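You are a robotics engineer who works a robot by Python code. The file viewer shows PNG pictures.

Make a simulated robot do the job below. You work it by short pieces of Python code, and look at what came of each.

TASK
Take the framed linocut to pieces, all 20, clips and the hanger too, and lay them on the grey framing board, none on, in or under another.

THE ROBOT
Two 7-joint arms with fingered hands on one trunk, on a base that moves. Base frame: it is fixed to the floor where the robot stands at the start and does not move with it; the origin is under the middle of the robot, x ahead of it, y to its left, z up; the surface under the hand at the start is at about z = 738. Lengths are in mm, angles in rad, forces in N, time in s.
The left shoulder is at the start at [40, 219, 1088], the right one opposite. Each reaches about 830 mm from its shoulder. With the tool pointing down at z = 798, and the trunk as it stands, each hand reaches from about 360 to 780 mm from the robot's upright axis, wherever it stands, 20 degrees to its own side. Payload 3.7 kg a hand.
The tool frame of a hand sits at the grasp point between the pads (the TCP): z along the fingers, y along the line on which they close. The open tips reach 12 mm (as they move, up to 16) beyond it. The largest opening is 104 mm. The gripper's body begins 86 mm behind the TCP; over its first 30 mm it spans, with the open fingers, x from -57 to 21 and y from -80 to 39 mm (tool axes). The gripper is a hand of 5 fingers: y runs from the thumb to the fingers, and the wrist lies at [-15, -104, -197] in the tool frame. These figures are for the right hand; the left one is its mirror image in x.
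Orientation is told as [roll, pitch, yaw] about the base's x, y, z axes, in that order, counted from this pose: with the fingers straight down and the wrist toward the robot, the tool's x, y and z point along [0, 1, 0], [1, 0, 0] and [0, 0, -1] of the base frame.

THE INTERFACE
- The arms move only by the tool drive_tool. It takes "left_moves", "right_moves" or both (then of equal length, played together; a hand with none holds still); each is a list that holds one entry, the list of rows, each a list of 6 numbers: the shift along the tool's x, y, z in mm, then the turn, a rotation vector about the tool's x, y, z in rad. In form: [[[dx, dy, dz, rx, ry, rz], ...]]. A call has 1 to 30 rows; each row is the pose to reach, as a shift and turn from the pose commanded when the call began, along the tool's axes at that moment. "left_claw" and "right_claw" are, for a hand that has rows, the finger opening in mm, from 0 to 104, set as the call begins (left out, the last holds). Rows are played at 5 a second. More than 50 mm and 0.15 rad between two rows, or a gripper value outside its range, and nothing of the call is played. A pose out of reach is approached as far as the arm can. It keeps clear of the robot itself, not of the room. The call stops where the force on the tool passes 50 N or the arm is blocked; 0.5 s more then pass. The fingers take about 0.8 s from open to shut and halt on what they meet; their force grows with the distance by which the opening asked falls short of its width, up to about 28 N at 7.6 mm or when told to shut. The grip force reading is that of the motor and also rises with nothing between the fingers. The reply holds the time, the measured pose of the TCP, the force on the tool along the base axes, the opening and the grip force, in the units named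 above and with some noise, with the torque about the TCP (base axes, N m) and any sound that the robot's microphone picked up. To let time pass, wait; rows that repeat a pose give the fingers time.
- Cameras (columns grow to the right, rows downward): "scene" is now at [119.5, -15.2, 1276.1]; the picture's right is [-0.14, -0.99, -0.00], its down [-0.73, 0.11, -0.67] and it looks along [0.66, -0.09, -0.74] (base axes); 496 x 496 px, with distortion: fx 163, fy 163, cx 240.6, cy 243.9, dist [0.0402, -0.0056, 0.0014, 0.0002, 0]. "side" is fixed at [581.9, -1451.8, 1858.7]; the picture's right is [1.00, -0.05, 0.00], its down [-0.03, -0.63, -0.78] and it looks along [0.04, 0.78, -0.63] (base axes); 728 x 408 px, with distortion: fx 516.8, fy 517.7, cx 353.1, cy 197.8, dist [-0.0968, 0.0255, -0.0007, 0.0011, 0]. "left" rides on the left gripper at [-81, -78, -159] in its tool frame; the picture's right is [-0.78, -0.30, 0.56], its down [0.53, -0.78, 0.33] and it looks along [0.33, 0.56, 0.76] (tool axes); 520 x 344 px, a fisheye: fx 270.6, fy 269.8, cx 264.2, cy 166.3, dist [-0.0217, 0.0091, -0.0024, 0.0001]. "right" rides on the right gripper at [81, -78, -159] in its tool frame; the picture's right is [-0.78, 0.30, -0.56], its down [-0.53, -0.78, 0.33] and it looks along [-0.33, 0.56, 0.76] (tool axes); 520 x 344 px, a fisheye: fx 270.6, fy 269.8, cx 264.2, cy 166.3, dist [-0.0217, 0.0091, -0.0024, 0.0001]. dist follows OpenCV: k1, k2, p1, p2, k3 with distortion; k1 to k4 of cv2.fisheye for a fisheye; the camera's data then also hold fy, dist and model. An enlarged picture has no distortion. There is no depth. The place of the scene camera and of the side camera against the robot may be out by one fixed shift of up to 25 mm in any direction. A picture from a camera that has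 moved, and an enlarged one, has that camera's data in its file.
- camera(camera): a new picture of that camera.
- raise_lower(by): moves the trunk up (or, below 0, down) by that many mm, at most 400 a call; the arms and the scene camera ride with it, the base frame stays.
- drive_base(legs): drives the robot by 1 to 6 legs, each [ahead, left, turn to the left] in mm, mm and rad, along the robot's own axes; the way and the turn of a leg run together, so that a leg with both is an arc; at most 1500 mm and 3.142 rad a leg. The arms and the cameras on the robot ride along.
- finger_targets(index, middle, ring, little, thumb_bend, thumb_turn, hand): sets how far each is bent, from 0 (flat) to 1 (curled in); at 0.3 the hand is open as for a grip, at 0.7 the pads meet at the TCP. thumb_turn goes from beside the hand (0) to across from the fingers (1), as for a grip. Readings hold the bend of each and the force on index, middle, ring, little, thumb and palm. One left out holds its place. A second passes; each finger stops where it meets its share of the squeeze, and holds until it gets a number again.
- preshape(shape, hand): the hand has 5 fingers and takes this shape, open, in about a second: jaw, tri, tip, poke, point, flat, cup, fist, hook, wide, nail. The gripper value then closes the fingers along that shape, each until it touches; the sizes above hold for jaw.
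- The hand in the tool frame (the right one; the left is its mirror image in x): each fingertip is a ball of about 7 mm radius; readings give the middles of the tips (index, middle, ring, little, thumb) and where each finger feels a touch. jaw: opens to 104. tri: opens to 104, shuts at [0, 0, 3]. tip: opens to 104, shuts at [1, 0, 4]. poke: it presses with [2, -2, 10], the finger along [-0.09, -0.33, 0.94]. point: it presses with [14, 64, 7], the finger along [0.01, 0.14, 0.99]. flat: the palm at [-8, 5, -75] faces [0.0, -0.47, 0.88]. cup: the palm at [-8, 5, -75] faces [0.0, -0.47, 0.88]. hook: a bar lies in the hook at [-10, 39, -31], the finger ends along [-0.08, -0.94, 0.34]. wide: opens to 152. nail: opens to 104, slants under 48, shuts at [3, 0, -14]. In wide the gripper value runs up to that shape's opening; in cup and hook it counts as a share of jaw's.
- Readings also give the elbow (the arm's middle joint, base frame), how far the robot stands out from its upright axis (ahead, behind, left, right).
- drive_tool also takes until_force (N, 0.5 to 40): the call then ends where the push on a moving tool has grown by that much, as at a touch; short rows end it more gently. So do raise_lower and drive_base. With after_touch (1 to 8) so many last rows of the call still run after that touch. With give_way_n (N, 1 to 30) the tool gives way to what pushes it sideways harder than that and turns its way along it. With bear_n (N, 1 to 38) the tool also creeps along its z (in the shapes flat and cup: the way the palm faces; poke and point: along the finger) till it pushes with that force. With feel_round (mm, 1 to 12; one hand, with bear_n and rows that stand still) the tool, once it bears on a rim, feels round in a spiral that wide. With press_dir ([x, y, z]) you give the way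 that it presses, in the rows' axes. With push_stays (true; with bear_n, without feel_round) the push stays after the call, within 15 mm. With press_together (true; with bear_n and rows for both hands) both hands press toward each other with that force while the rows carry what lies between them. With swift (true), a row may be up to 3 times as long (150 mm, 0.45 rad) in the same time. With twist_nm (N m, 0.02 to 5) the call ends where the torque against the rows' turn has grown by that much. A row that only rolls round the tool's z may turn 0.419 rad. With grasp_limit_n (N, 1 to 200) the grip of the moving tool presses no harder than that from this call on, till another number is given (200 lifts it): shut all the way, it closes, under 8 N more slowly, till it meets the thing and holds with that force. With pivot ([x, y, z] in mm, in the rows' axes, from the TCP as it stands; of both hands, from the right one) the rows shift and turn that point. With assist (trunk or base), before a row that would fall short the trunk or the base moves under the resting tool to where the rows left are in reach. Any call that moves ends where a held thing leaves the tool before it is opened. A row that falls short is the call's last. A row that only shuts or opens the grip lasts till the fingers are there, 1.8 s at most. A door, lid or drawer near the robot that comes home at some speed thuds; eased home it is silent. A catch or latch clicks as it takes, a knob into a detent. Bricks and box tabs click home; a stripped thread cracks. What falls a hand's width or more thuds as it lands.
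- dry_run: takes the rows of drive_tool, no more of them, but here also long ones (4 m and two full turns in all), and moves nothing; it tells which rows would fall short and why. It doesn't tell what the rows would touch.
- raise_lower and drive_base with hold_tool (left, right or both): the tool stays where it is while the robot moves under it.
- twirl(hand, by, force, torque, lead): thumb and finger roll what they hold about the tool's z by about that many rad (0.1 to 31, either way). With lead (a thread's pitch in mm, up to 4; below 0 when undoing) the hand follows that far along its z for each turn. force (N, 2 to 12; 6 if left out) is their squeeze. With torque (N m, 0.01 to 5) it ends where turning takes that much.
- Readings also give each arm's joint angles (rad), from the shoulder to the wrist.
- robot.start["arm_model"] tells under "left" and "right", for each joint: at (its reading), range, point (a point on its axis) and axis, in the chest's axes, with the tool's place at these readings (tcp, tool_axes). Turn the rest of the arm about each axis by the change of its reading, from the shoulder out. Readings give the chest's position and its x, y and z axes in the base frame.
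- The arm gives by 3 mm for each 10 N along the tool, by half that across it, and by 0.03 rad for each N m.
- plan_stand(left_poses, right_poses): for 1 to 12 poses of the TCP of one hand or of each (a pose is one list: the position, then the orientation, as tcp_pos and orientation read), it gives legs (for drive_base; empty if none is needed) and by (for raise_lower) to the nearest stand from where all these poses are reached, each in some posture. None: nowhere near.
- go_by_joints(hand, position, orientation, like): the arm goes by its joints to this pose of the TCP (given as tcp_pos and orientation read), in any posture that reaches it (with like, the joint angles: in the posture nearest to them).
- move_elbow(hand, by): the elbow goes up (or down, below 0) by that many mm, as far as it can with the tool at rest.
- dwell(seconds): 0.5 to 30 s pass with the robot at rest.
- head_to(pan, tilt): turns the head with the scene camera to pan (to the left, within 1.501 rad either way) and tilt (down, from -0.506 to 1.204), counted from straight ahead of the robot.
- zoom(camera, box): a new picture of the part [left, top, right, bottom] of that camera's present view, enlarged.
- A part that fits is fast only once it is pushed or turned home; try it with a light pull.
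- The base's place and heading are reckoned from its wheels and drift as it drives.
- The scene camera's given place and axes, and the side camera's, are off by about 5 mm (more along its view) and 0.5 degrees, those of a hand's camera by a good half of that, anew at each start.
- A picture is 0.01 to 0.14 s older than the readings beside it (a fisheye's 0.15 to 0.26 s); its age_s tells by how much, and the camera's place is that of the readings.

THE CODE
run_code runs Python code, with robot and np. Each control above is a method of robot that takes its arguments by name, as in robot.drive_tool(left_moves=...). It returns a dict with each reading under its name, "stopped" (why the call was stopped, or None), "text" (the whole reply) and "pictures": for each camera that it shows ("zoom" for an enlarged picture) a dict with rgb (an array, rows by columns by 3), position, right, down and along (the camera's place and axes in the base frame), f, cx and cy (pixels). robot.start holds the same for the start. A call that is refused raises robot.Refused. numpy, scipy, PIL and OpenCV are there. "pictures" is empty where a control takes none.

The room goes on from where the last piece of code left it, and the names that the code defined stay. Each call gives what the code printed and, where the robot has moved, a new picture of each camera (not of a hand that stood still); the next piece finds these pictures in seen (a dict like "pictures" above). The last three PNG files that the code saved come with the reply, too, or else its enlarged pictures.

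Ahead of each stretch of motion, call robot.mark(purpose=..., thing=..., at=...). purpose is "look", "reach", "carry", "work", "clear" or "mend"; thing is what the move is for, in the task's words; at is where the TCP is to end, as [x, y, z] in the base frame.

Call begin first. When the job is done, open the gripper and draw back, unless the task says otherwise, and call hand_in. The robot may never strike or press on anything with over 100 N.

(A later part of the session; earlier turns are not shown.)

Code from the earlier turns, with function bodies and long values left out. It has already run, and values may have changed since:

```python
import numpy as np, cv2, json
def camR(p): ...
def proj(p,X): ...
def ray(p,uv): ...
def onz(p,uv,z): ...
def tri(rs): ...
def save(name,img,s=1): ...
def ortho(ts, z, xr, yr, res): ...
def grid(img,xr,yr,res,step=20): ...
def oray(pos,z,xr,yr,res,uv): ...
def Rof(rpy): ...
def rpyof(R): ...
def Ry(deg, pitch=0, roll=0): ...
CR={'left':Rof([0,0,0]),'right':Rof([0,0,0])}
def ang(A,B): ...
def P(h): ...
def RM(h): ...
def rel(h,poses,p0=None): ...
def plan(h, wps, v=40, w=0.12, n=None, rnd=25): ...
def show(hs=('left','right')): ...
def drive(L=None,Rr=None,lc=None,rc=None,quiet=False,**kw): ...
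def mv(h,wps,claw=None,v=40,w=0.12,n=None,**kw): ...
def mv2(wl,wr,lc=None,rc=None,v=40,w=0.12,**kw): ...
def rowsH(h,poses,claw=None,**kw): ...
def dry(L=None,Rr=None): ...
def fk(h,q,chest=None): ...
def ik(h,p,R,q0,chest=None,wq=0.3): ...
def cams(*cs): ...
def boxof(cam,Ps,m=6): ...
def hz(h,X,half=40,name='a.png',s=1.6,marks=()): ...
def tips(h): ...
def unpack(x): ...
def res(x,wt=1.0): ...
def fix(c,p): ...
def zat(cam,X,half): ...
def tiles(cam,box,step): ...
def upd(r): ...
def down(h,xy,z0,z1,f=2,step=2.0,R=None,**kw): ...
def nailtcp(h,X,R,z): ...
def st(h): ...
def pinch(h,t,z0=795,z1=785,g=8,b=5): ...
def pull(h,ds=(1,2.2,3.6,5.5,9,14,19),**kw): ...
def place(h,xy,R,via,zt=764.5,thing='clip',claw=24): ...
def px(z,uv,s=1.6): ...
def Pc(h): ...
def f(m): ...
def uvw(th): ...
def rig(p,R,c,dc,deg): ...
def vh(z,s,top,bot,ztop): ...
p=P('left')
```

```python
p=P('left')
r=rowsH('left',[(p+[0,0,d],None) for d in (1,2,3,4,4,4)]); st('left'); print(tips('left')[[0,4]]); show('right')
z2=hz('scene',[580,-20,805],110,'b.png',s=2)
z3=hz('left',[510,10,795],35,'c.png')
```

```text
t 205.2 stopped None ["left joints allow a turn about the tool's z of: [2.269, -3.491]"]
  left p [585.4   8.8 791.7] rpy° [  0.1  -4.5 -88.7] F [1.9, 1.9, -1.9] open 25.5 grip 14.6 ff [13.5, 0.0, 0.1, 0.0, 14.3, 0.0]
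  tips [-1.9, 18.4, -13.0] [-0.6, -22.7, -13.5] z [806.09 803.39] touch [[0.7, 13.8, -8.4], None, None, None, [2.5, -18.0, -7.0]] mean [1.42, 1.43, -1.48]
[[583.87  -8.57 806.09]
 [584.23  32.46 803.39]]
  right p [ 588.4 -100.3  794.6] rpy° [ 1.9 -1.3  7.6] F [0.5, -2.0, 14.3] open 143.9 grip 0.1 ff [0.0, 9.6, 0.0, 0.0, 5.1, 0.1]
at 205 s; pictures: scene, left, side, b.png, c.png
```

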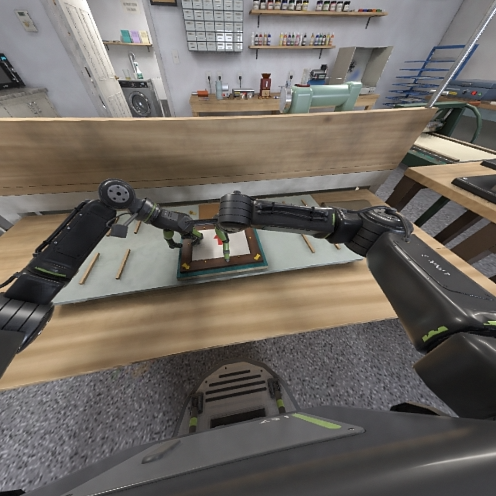

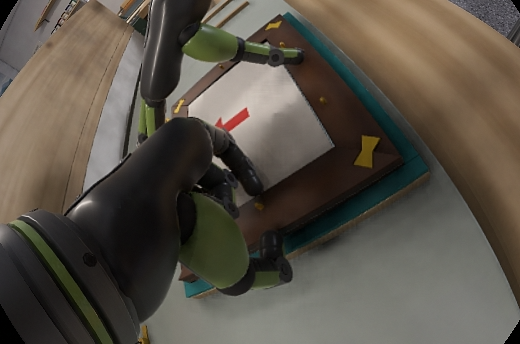

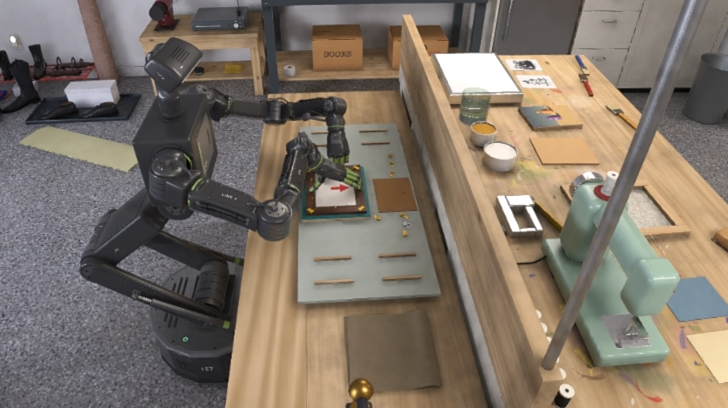

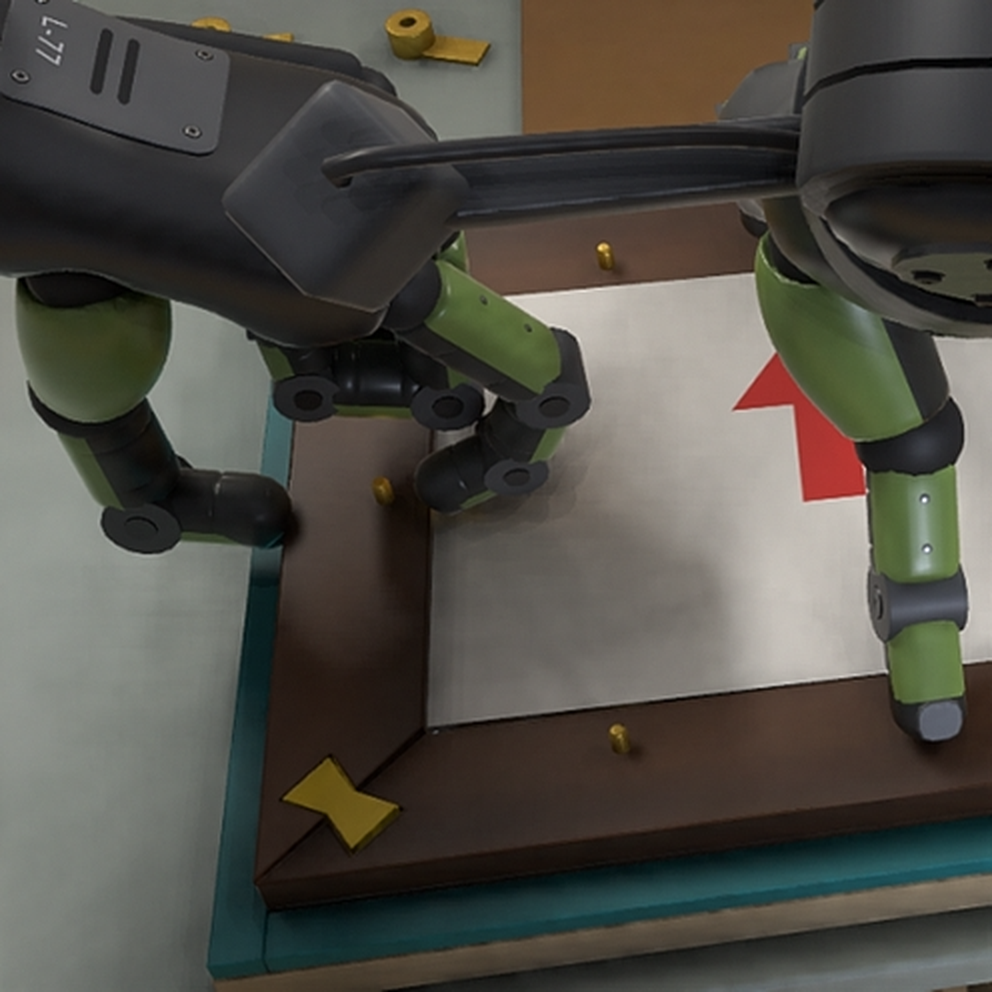

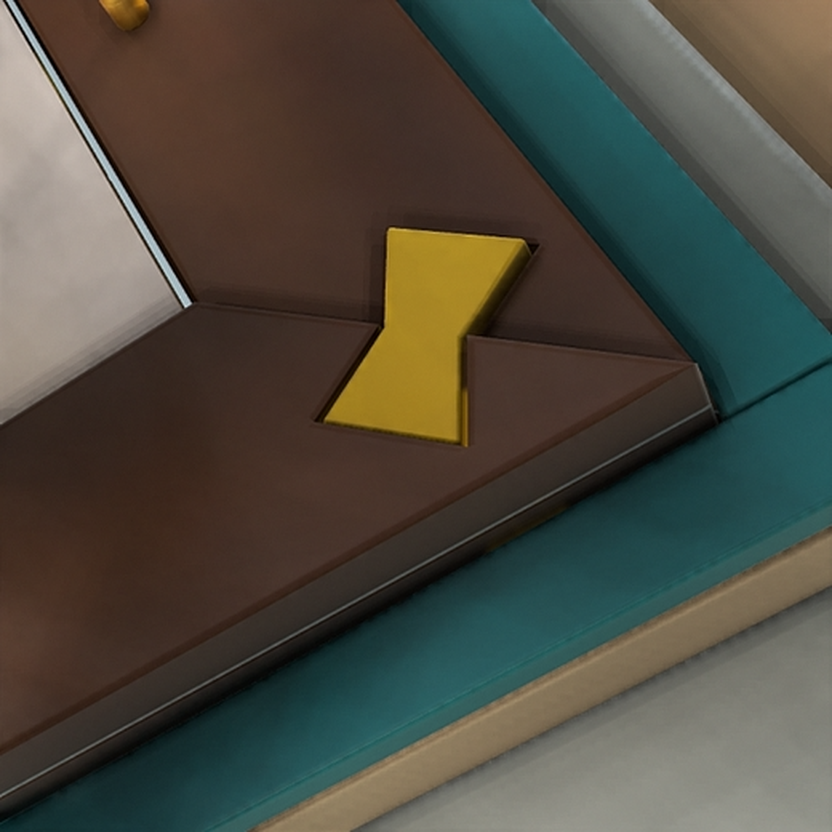

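```python
p=P('left')
r=rowsH('left',[(p+[0.08*d,0.1*d,d],None) for d in (1.5,3,4.5,6,7.5,9,9.5,9.5)]); st('left'); print(tips('left')[[0,4]]); show('right')
z2=hz('scene',[580,-20,805],120,'b.png',s=2)
z3=hz('left',[510,10,800],35,'c.png')
z4=hz('side',[660,5,805],50,'a.png')
```

```text
t 207.0 stopped None ["left joints allow a turn about the tool's z of: [2.269, -3.491]"]
  left p [585.8  10.8 801.1] rpy° [  0.   -4.5 -88.7] F [0.5, -0.2, -1.2] open 25.5 grip 15.0 ff [15.0, 0.1, 0.1, 0.0, 13.6, 0.1]
  tips [-1.9, 18.4, -13.0] [-1.5, -22.5, -13.5] z [815.49 812.81] touch [[1.3, 14.3, -7.7], None, None, None, [-0.1, -18.1, -6.8]] mean None
[[584.3   -6.57 815.49]
 [583.77  34.24 812.81]]
  right p [ 587.8 -100.   794.8] rpy° [ 2.1 -1.2  7.7] F [0.4, -0.7, 15.7] open 144.1 grip 0.0 ff [0.0, 9.6, 0.0, 0.0, 5.4, 0.0]
at 207 s; pictures: scene, left, side, b.png, c.png, a.png
```

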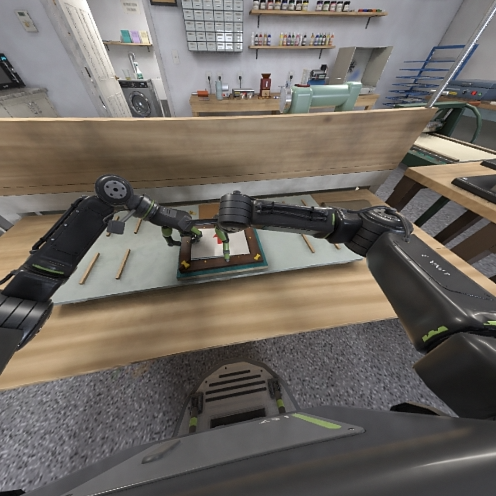

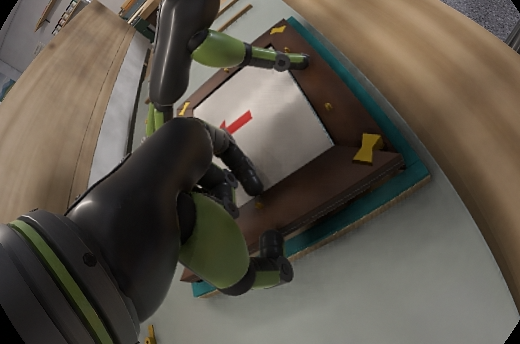

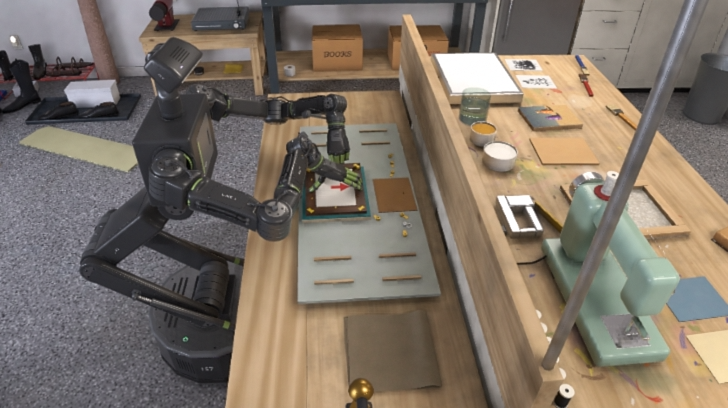

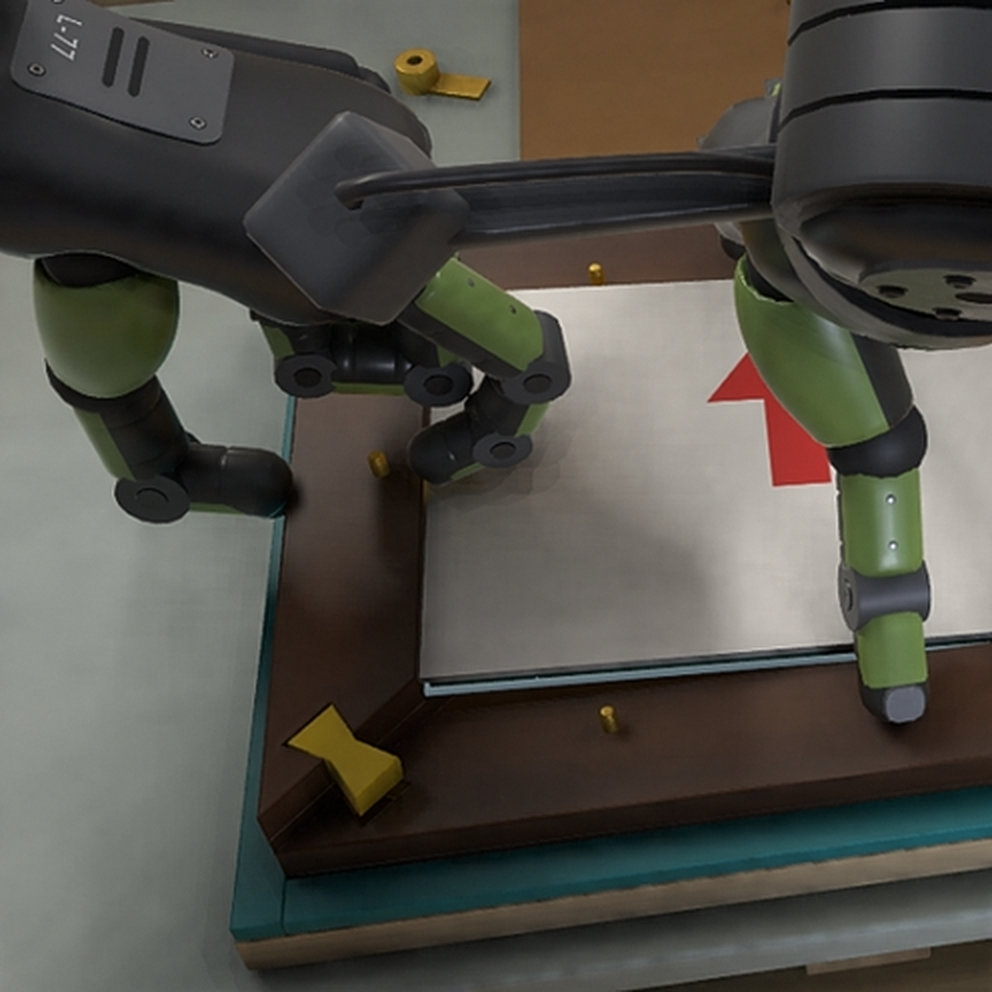

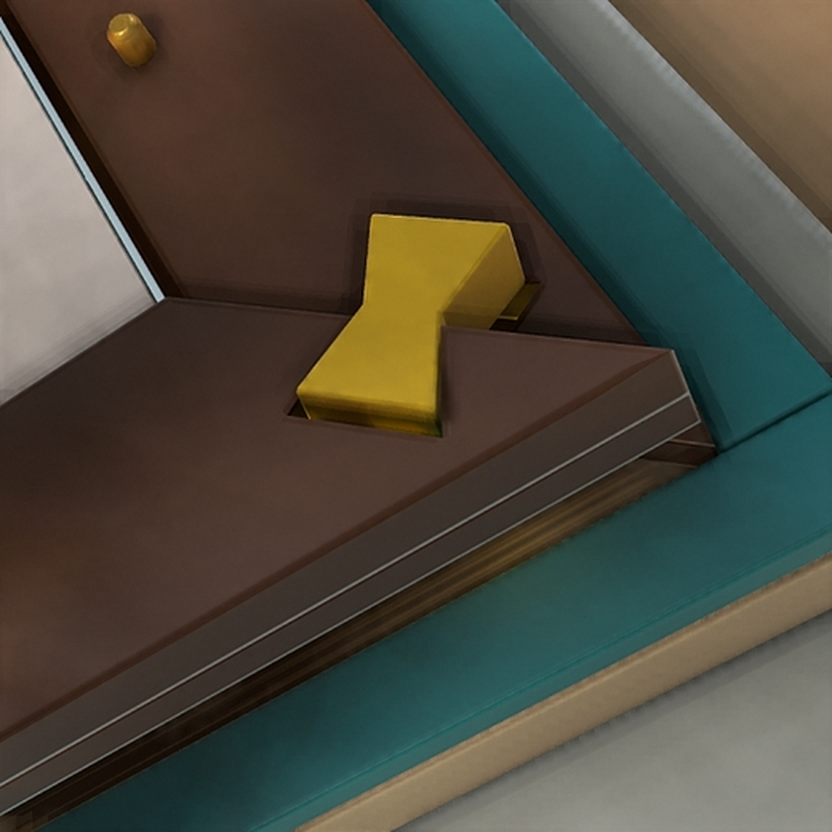

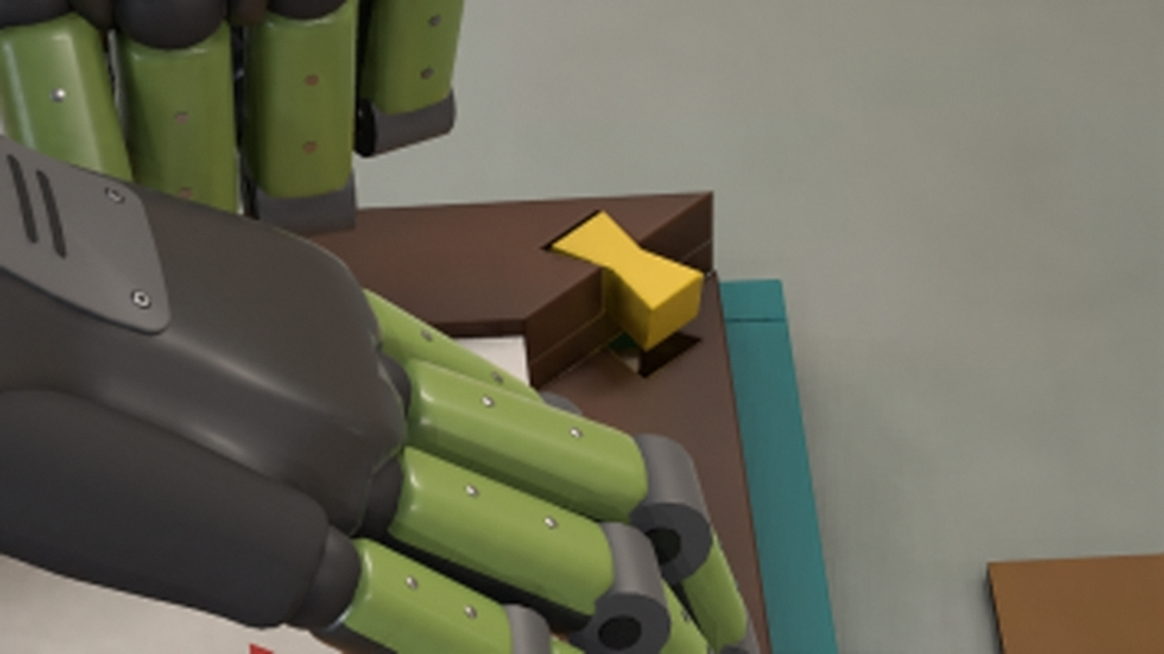

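```python
z2=hz('scene',[522,-22,803],16,'b.png',s=2)
z3=hz('right',[523,-20,803],14,'c.png',s=1.8)
z4=hz('left',[522,-20,803],14,'a.png',s=1.8)
```

```text
at 207 s; pictures: b.png, c.png, a.png
```

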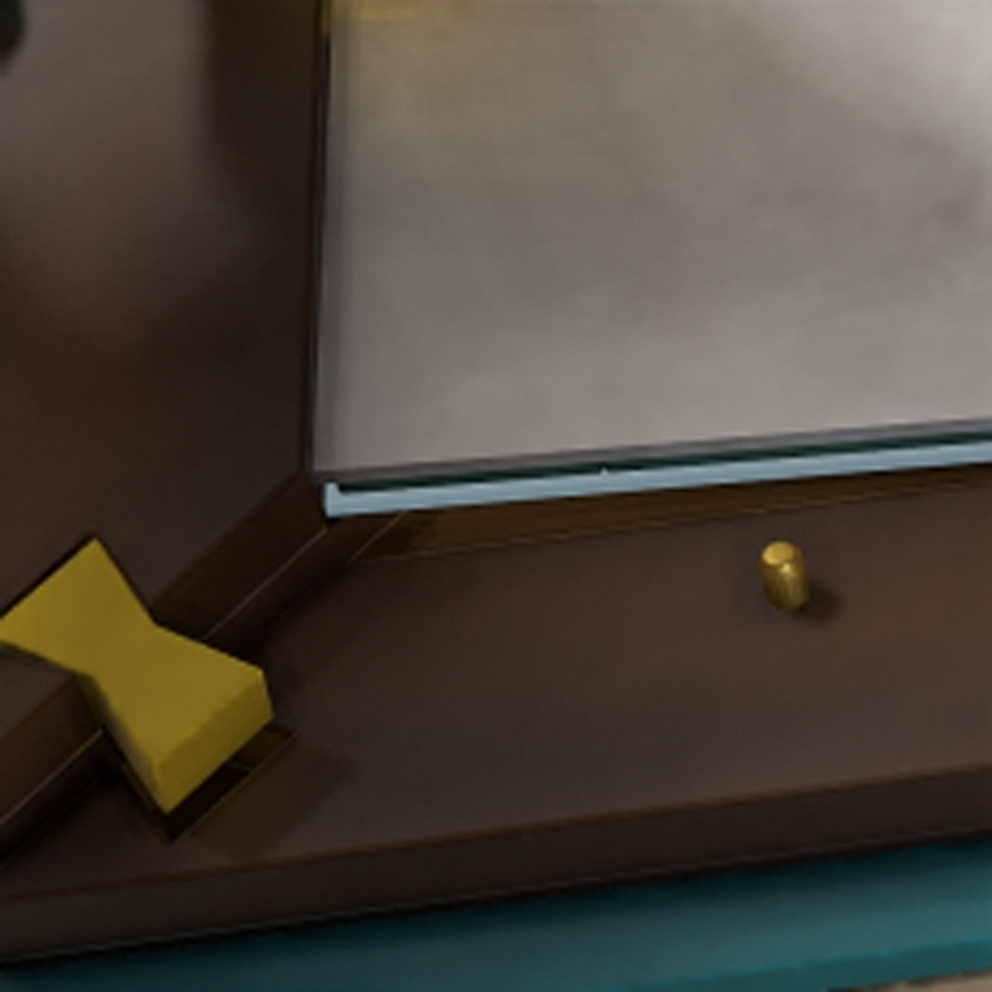

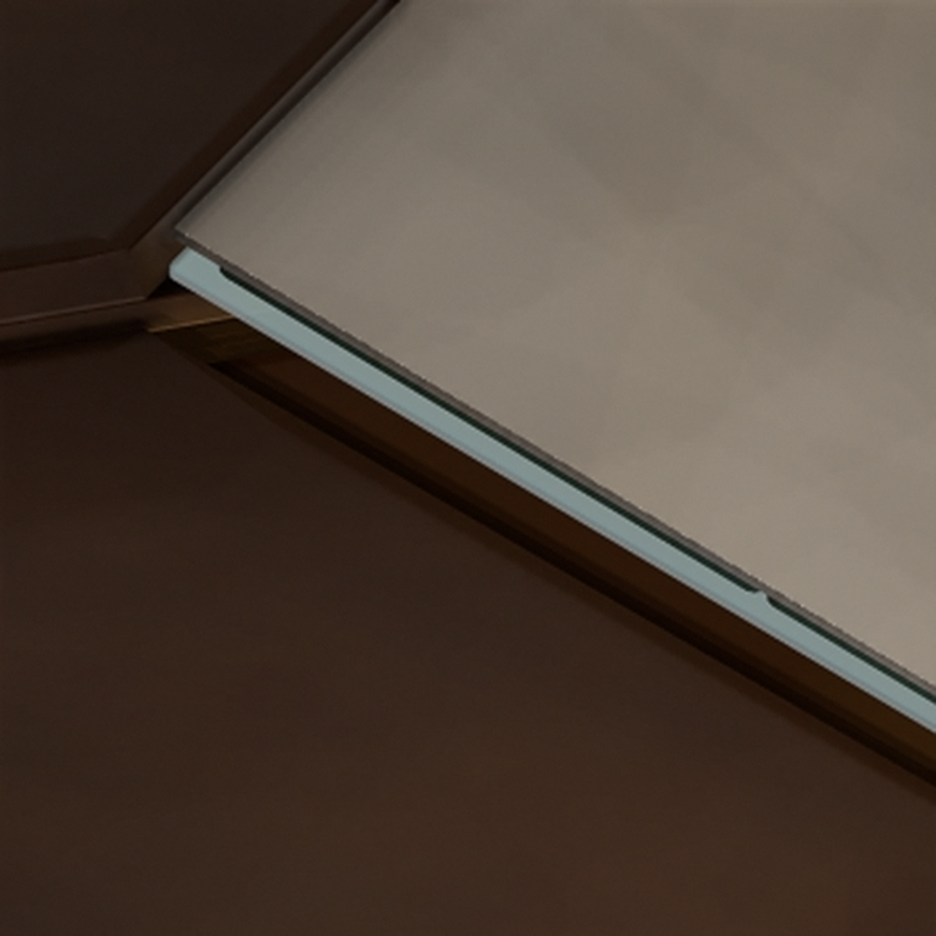

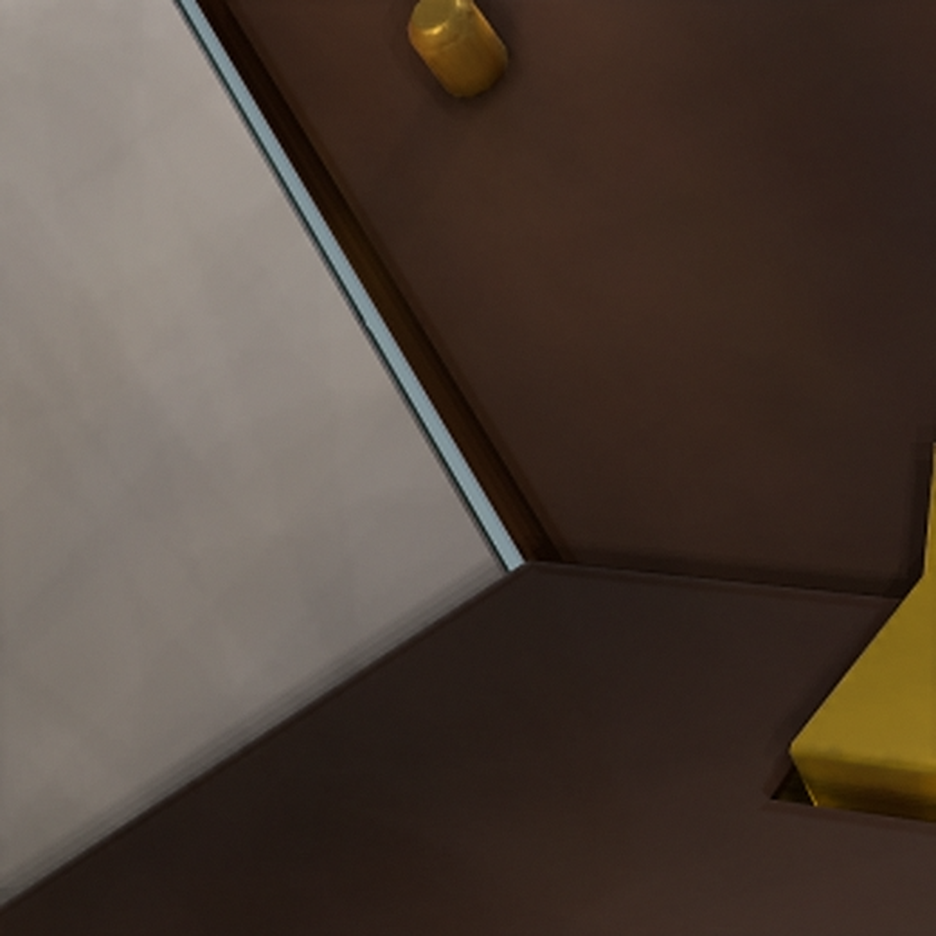

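```python
robot.mark(purpose='carry',thing='left rail',at=[590,-290,774])
p=P('left')
r=rowsH('left',[(p+[-0.02*d,d,min(1.5,0.5*d)],None) for d in (1,2.5,4,6,8,10,12,13,13)]); st('left'); show('right')
z2=hz('scene',[580,-20,805],120,'b.png',s=2)
z3=hz('left',[520,10,800],45,'c.png')
z4=hz('side',[600,-80,800],110,'a.png')
```

```text
t 209.7 stopped None ["left joints allow a turn about the tool's z of: [2.269, -3.491]"]
  left p [586.9  23.  802.1] rpy° [  0.   -4.5 -88.6] F [-0.6, 0.3, -0.4] open 24.8 grip 15.4 ff [14.9, 0.1, 0.0, 0.1, 13.3, 0.0]
  tips [-1.9, 18.4, -13.0] [-0.2, -23.2, -13.8] z [816.49 814.05] touch [[1.1, 13.4, -8.1], None, None, None, [2.5, -17.4, -7.5]] mean None
  right p [587.9 -99.9 794.7] rpy° [ 2.1 -1.2  7.6] F [0.6, -0.8, 13.8] open 144.1 grip 0.0 ff [0.0, 9.2, 0.0, 0.1, 4.8, 0.0]
at 210 s; pictures: scene, left, side, b.png, c.png, a.png
```

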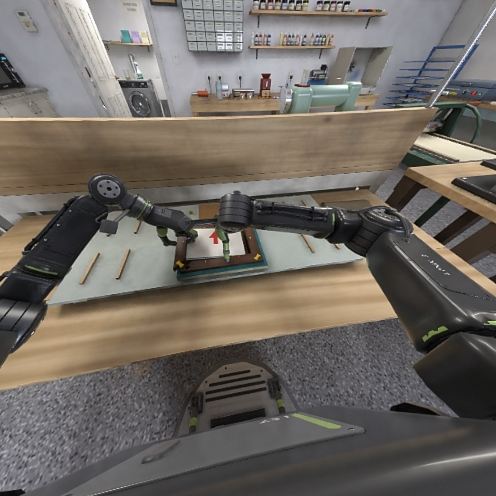

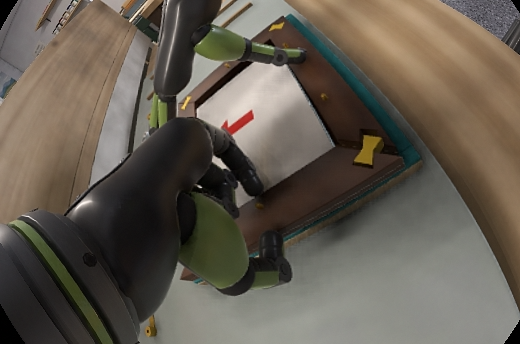

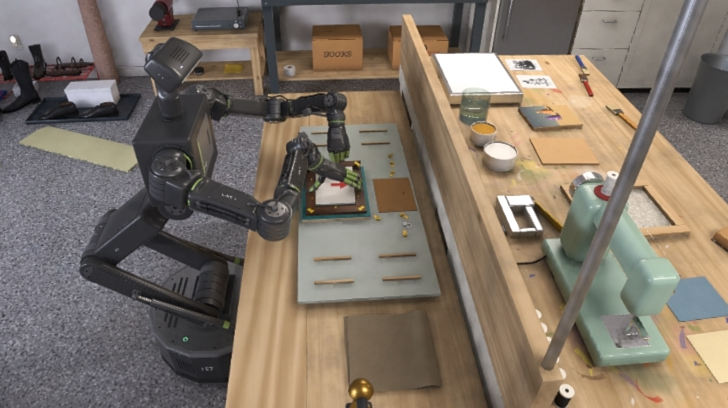

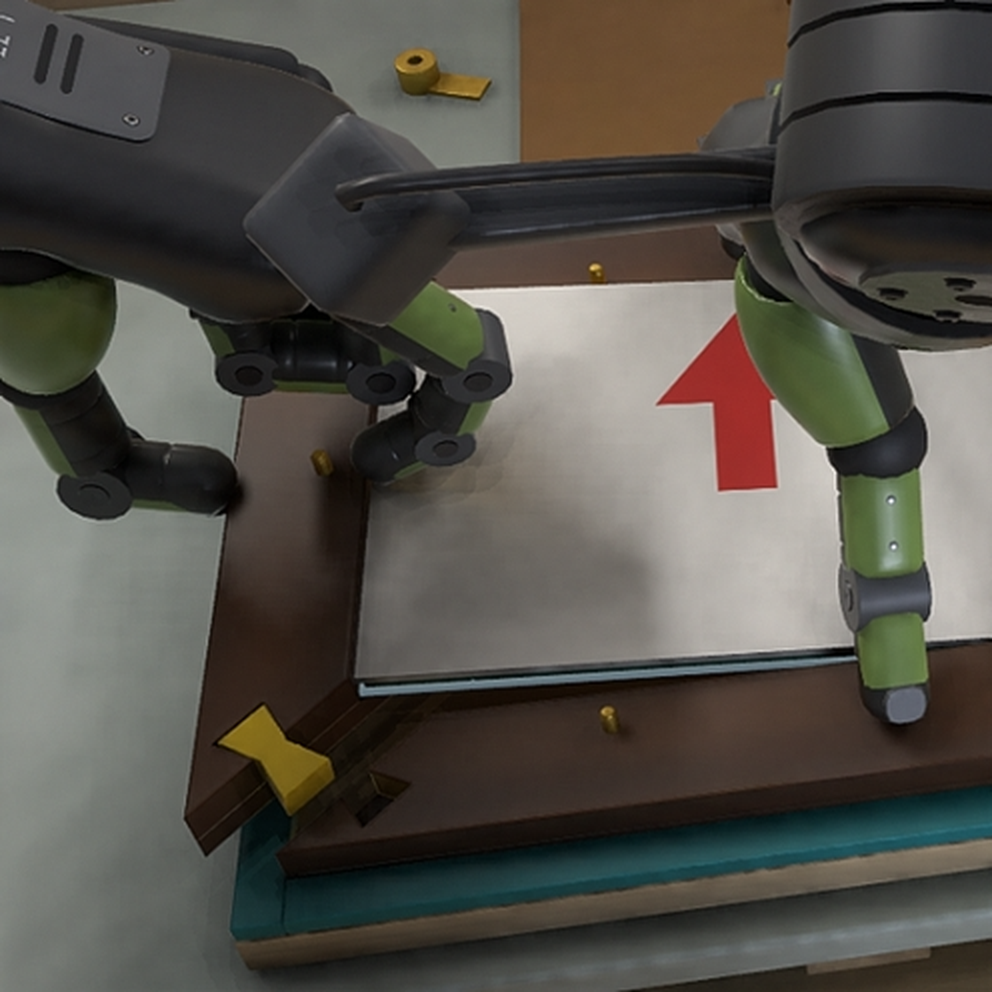

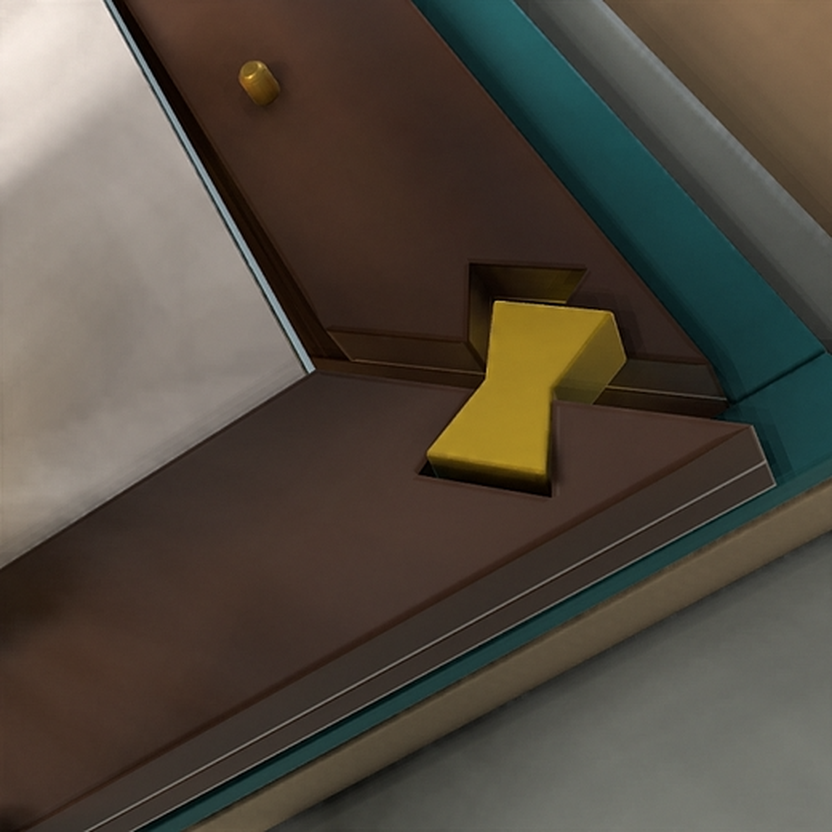

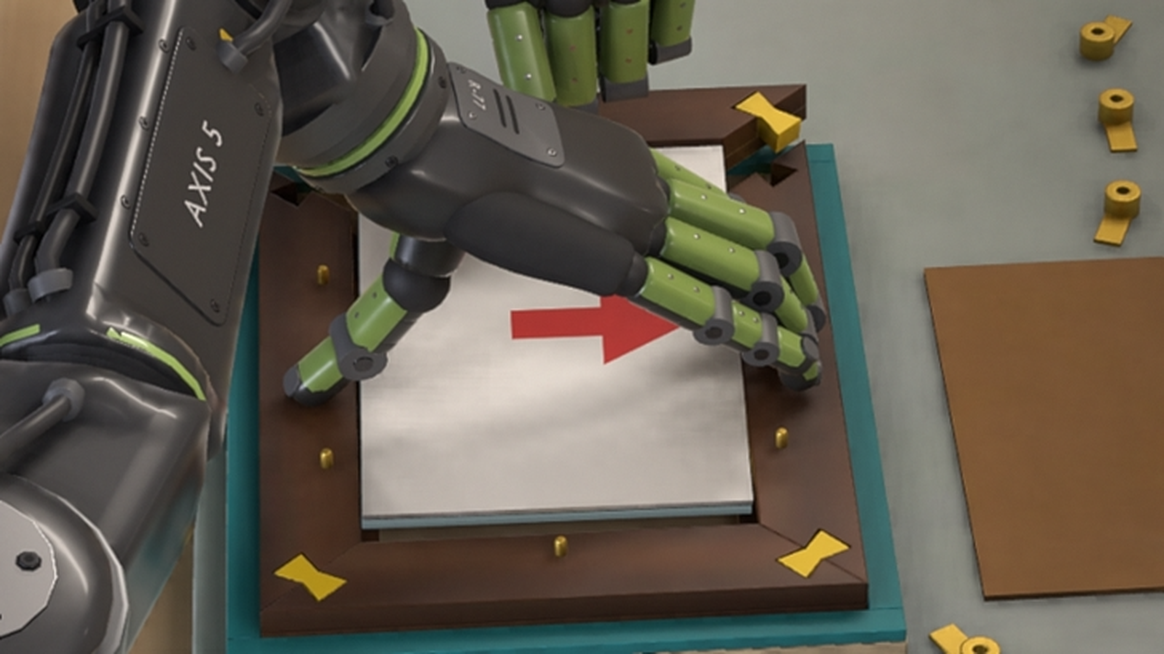

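```python
z4=hz('side',[535,-172,792],12,'a.png')
z5=hz('side',[640,-170,792],12,'c.png')
z2=hz('scene',[525,-172,795],16,'b.png',s=2)
```

```text
at 210 s; pictures: a.png, c.png, b.png
```

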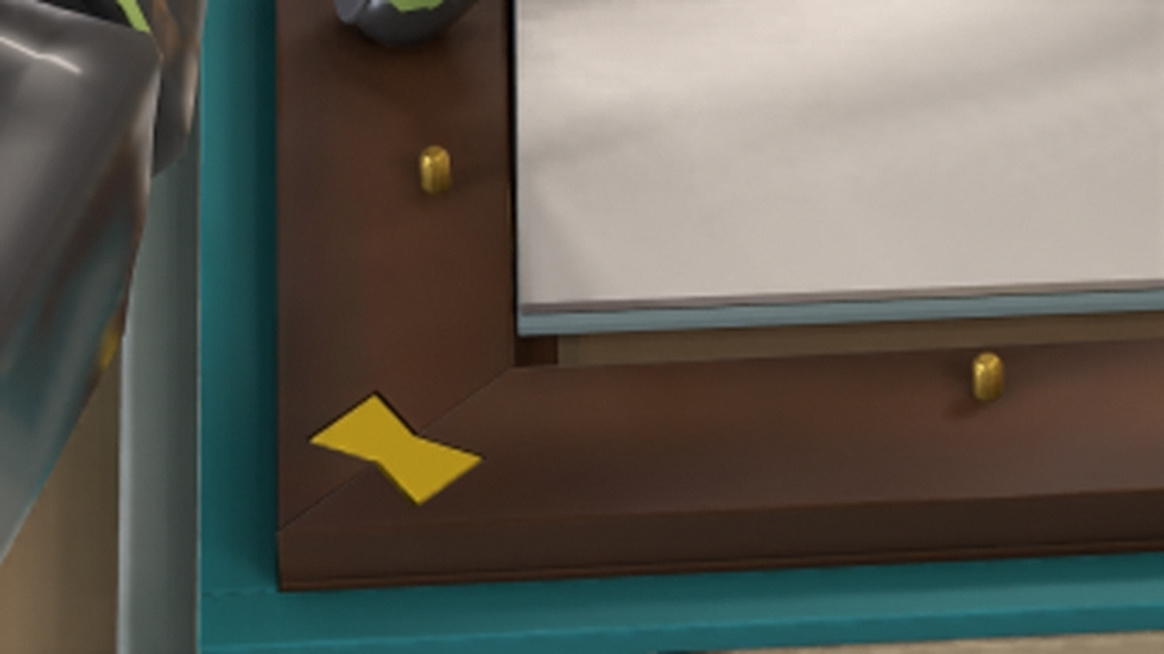

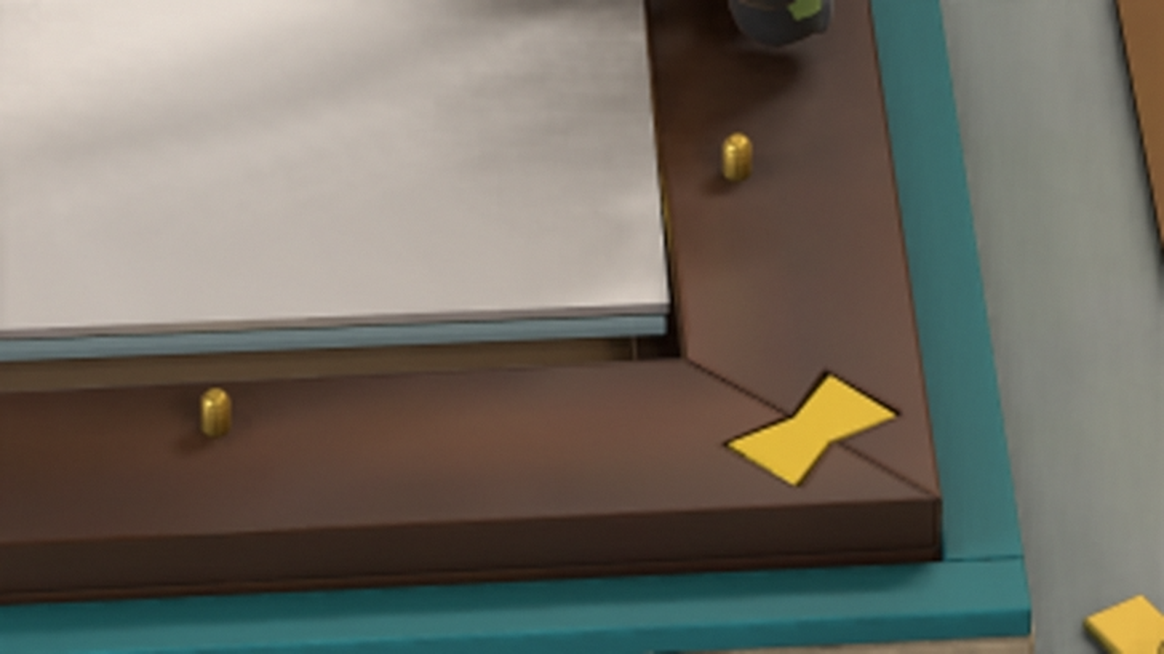

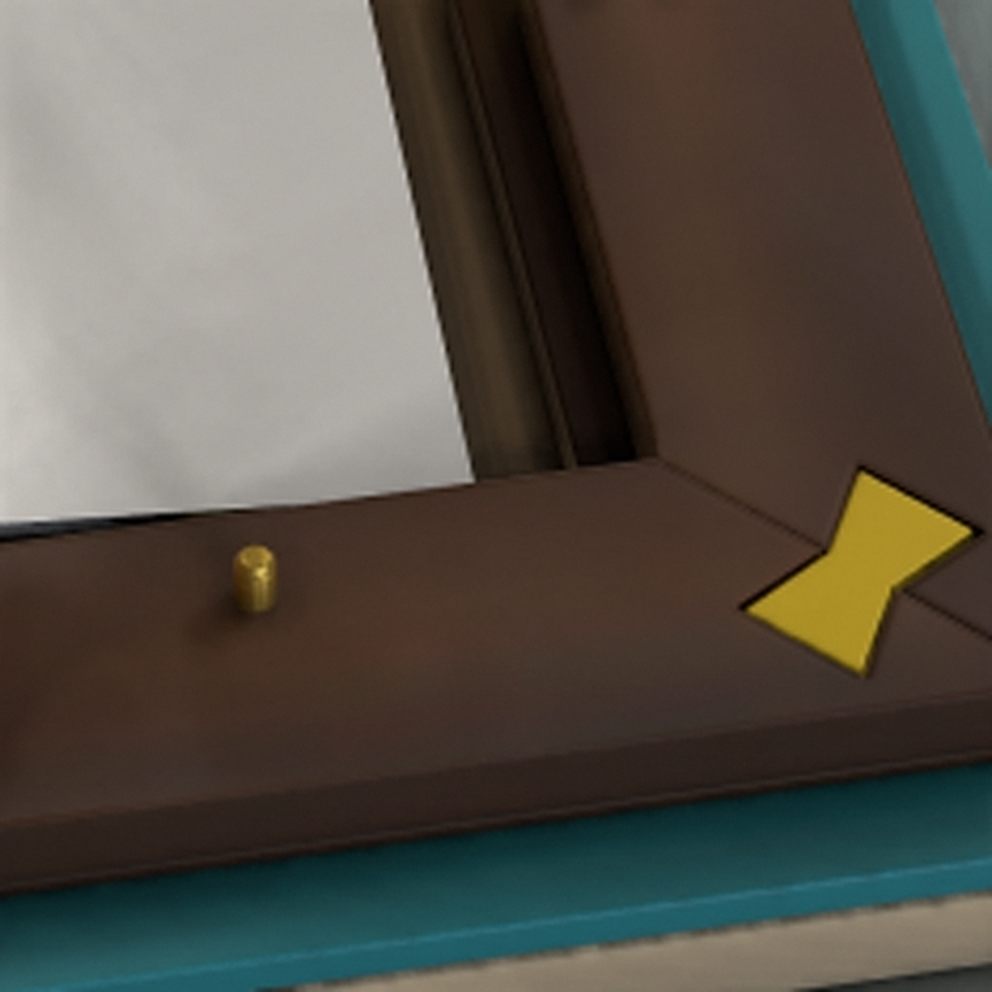

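```python
robot.mark(purpose='carry',thing='left rail with the sheets on its lip',at=[583,180,777])
pL0=P('left'); ey=np.array([-0.0235,1,0]); pR=P('right')
pl=[(pL0+ey*d+[0,0,-0.04*d],CR['left']) for d in (1,3,7,12,18,24,30,36,41,44,45,45)]
pr=[(pR+[0,0,d],CR['right']) for d in (4,9,15,21,26,30,33,35,36,36,36,36)]
r=drive(L=pl,Rr=pr); st('left')
z2=hz('scene',[580,20,805],130,'b.png',s=2)
z3=hz('left',[535,55,803],45,'c.png')
z4=hz('side',[600,-40,800],120,'a.png')
```

```text
t 212.7 stopped None ["left joints allow a turn about the tool's z of: [2.269, -4.014]", "right joints allow a turn about the tool's z of: [2.269, -2.967]"]
  left p [583.6  68.3 801.7] rpy° [  0.   -4.5 -88.6] F [-0.7, 0.4, -0.4] open 24.7 grip 15.4 ff [14.4, 0.0, 0.0, 0.0, 13.3, 0.0]
  right p [ 587.6 -100.5  822.6] rpy° [2.1 0.1 7.6] F [-0.2, -0.1, 0.9] open 142.9 grip 0.0 ff [0.1, 0.1, 0.0, 0.0, 0.0, 0.0]
  tips [-1.9, 18.4, -13.0] [-0.2, -23.2, -13.8] z [816.09 813.65] touch [[0.3, 14.0, -9.6], None, None, None, [1.4, -18.7, -6.6]] mean None
at 213 s; pictures: scene, right, left, side, b.png, c.png, a.png
```

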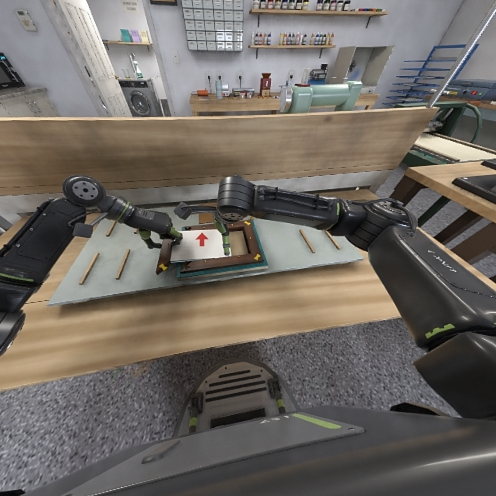

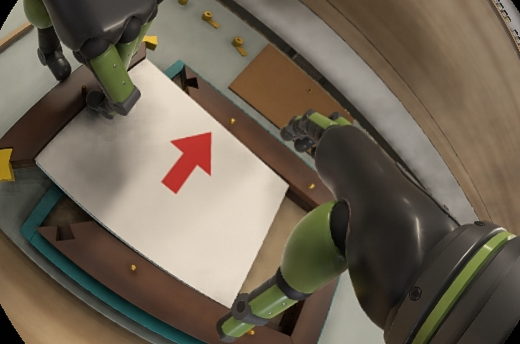

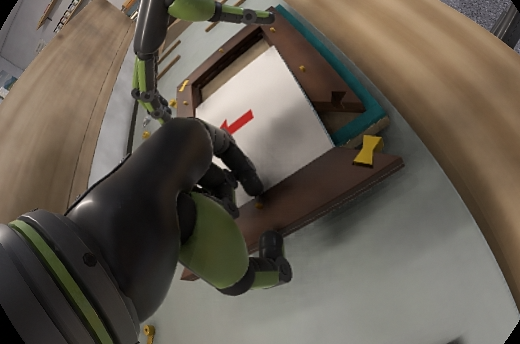

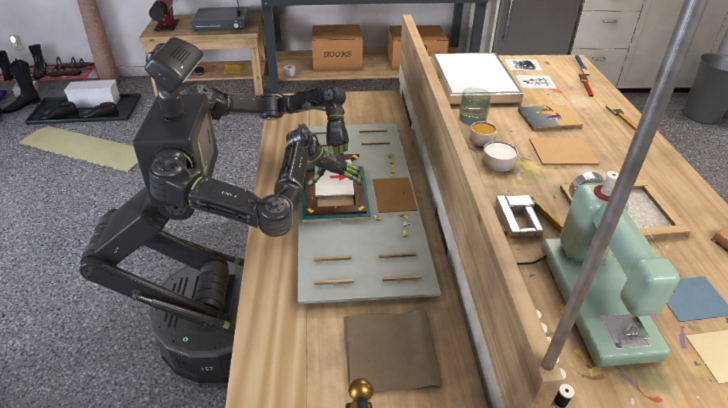

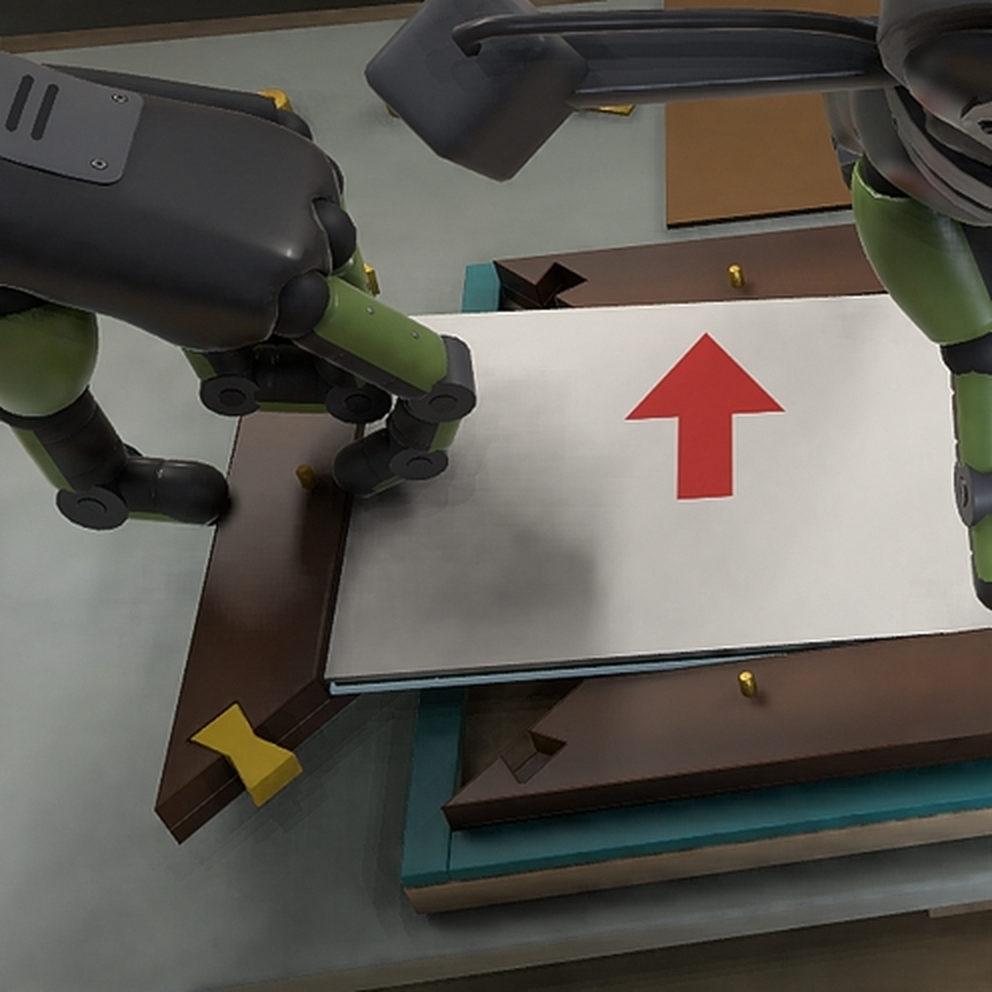

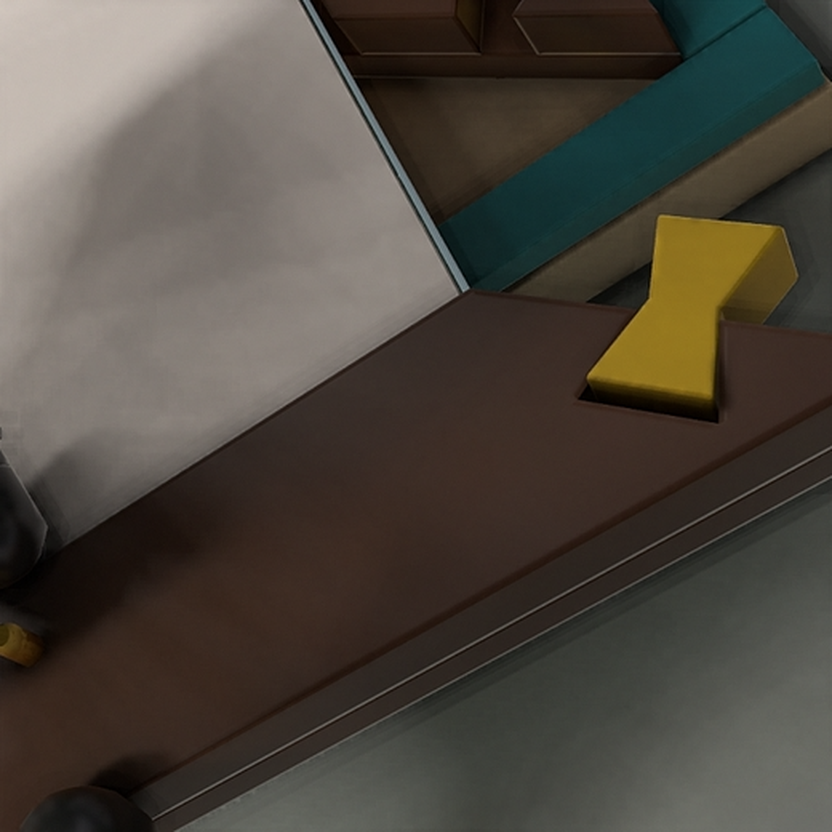

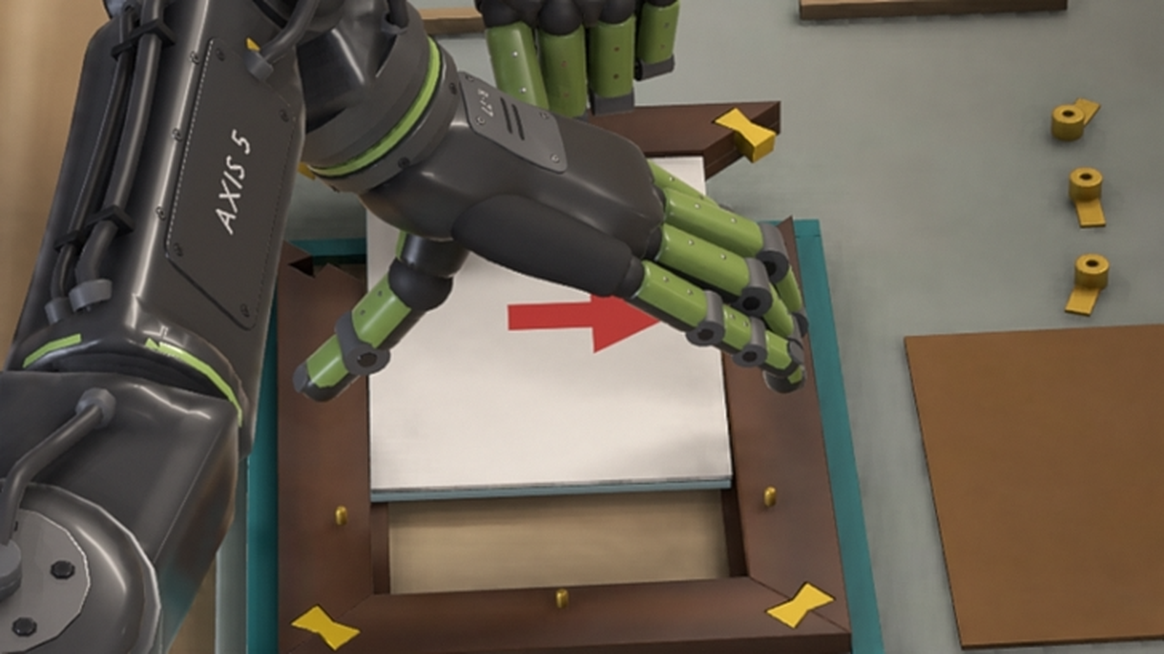

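```python
print(P('left'),P('right'))
```

```text
[583.6  68.3 801.7] [ 587.6 -100.5  822.6]
at 213 s; pictures: none, as the robot has not moved
```

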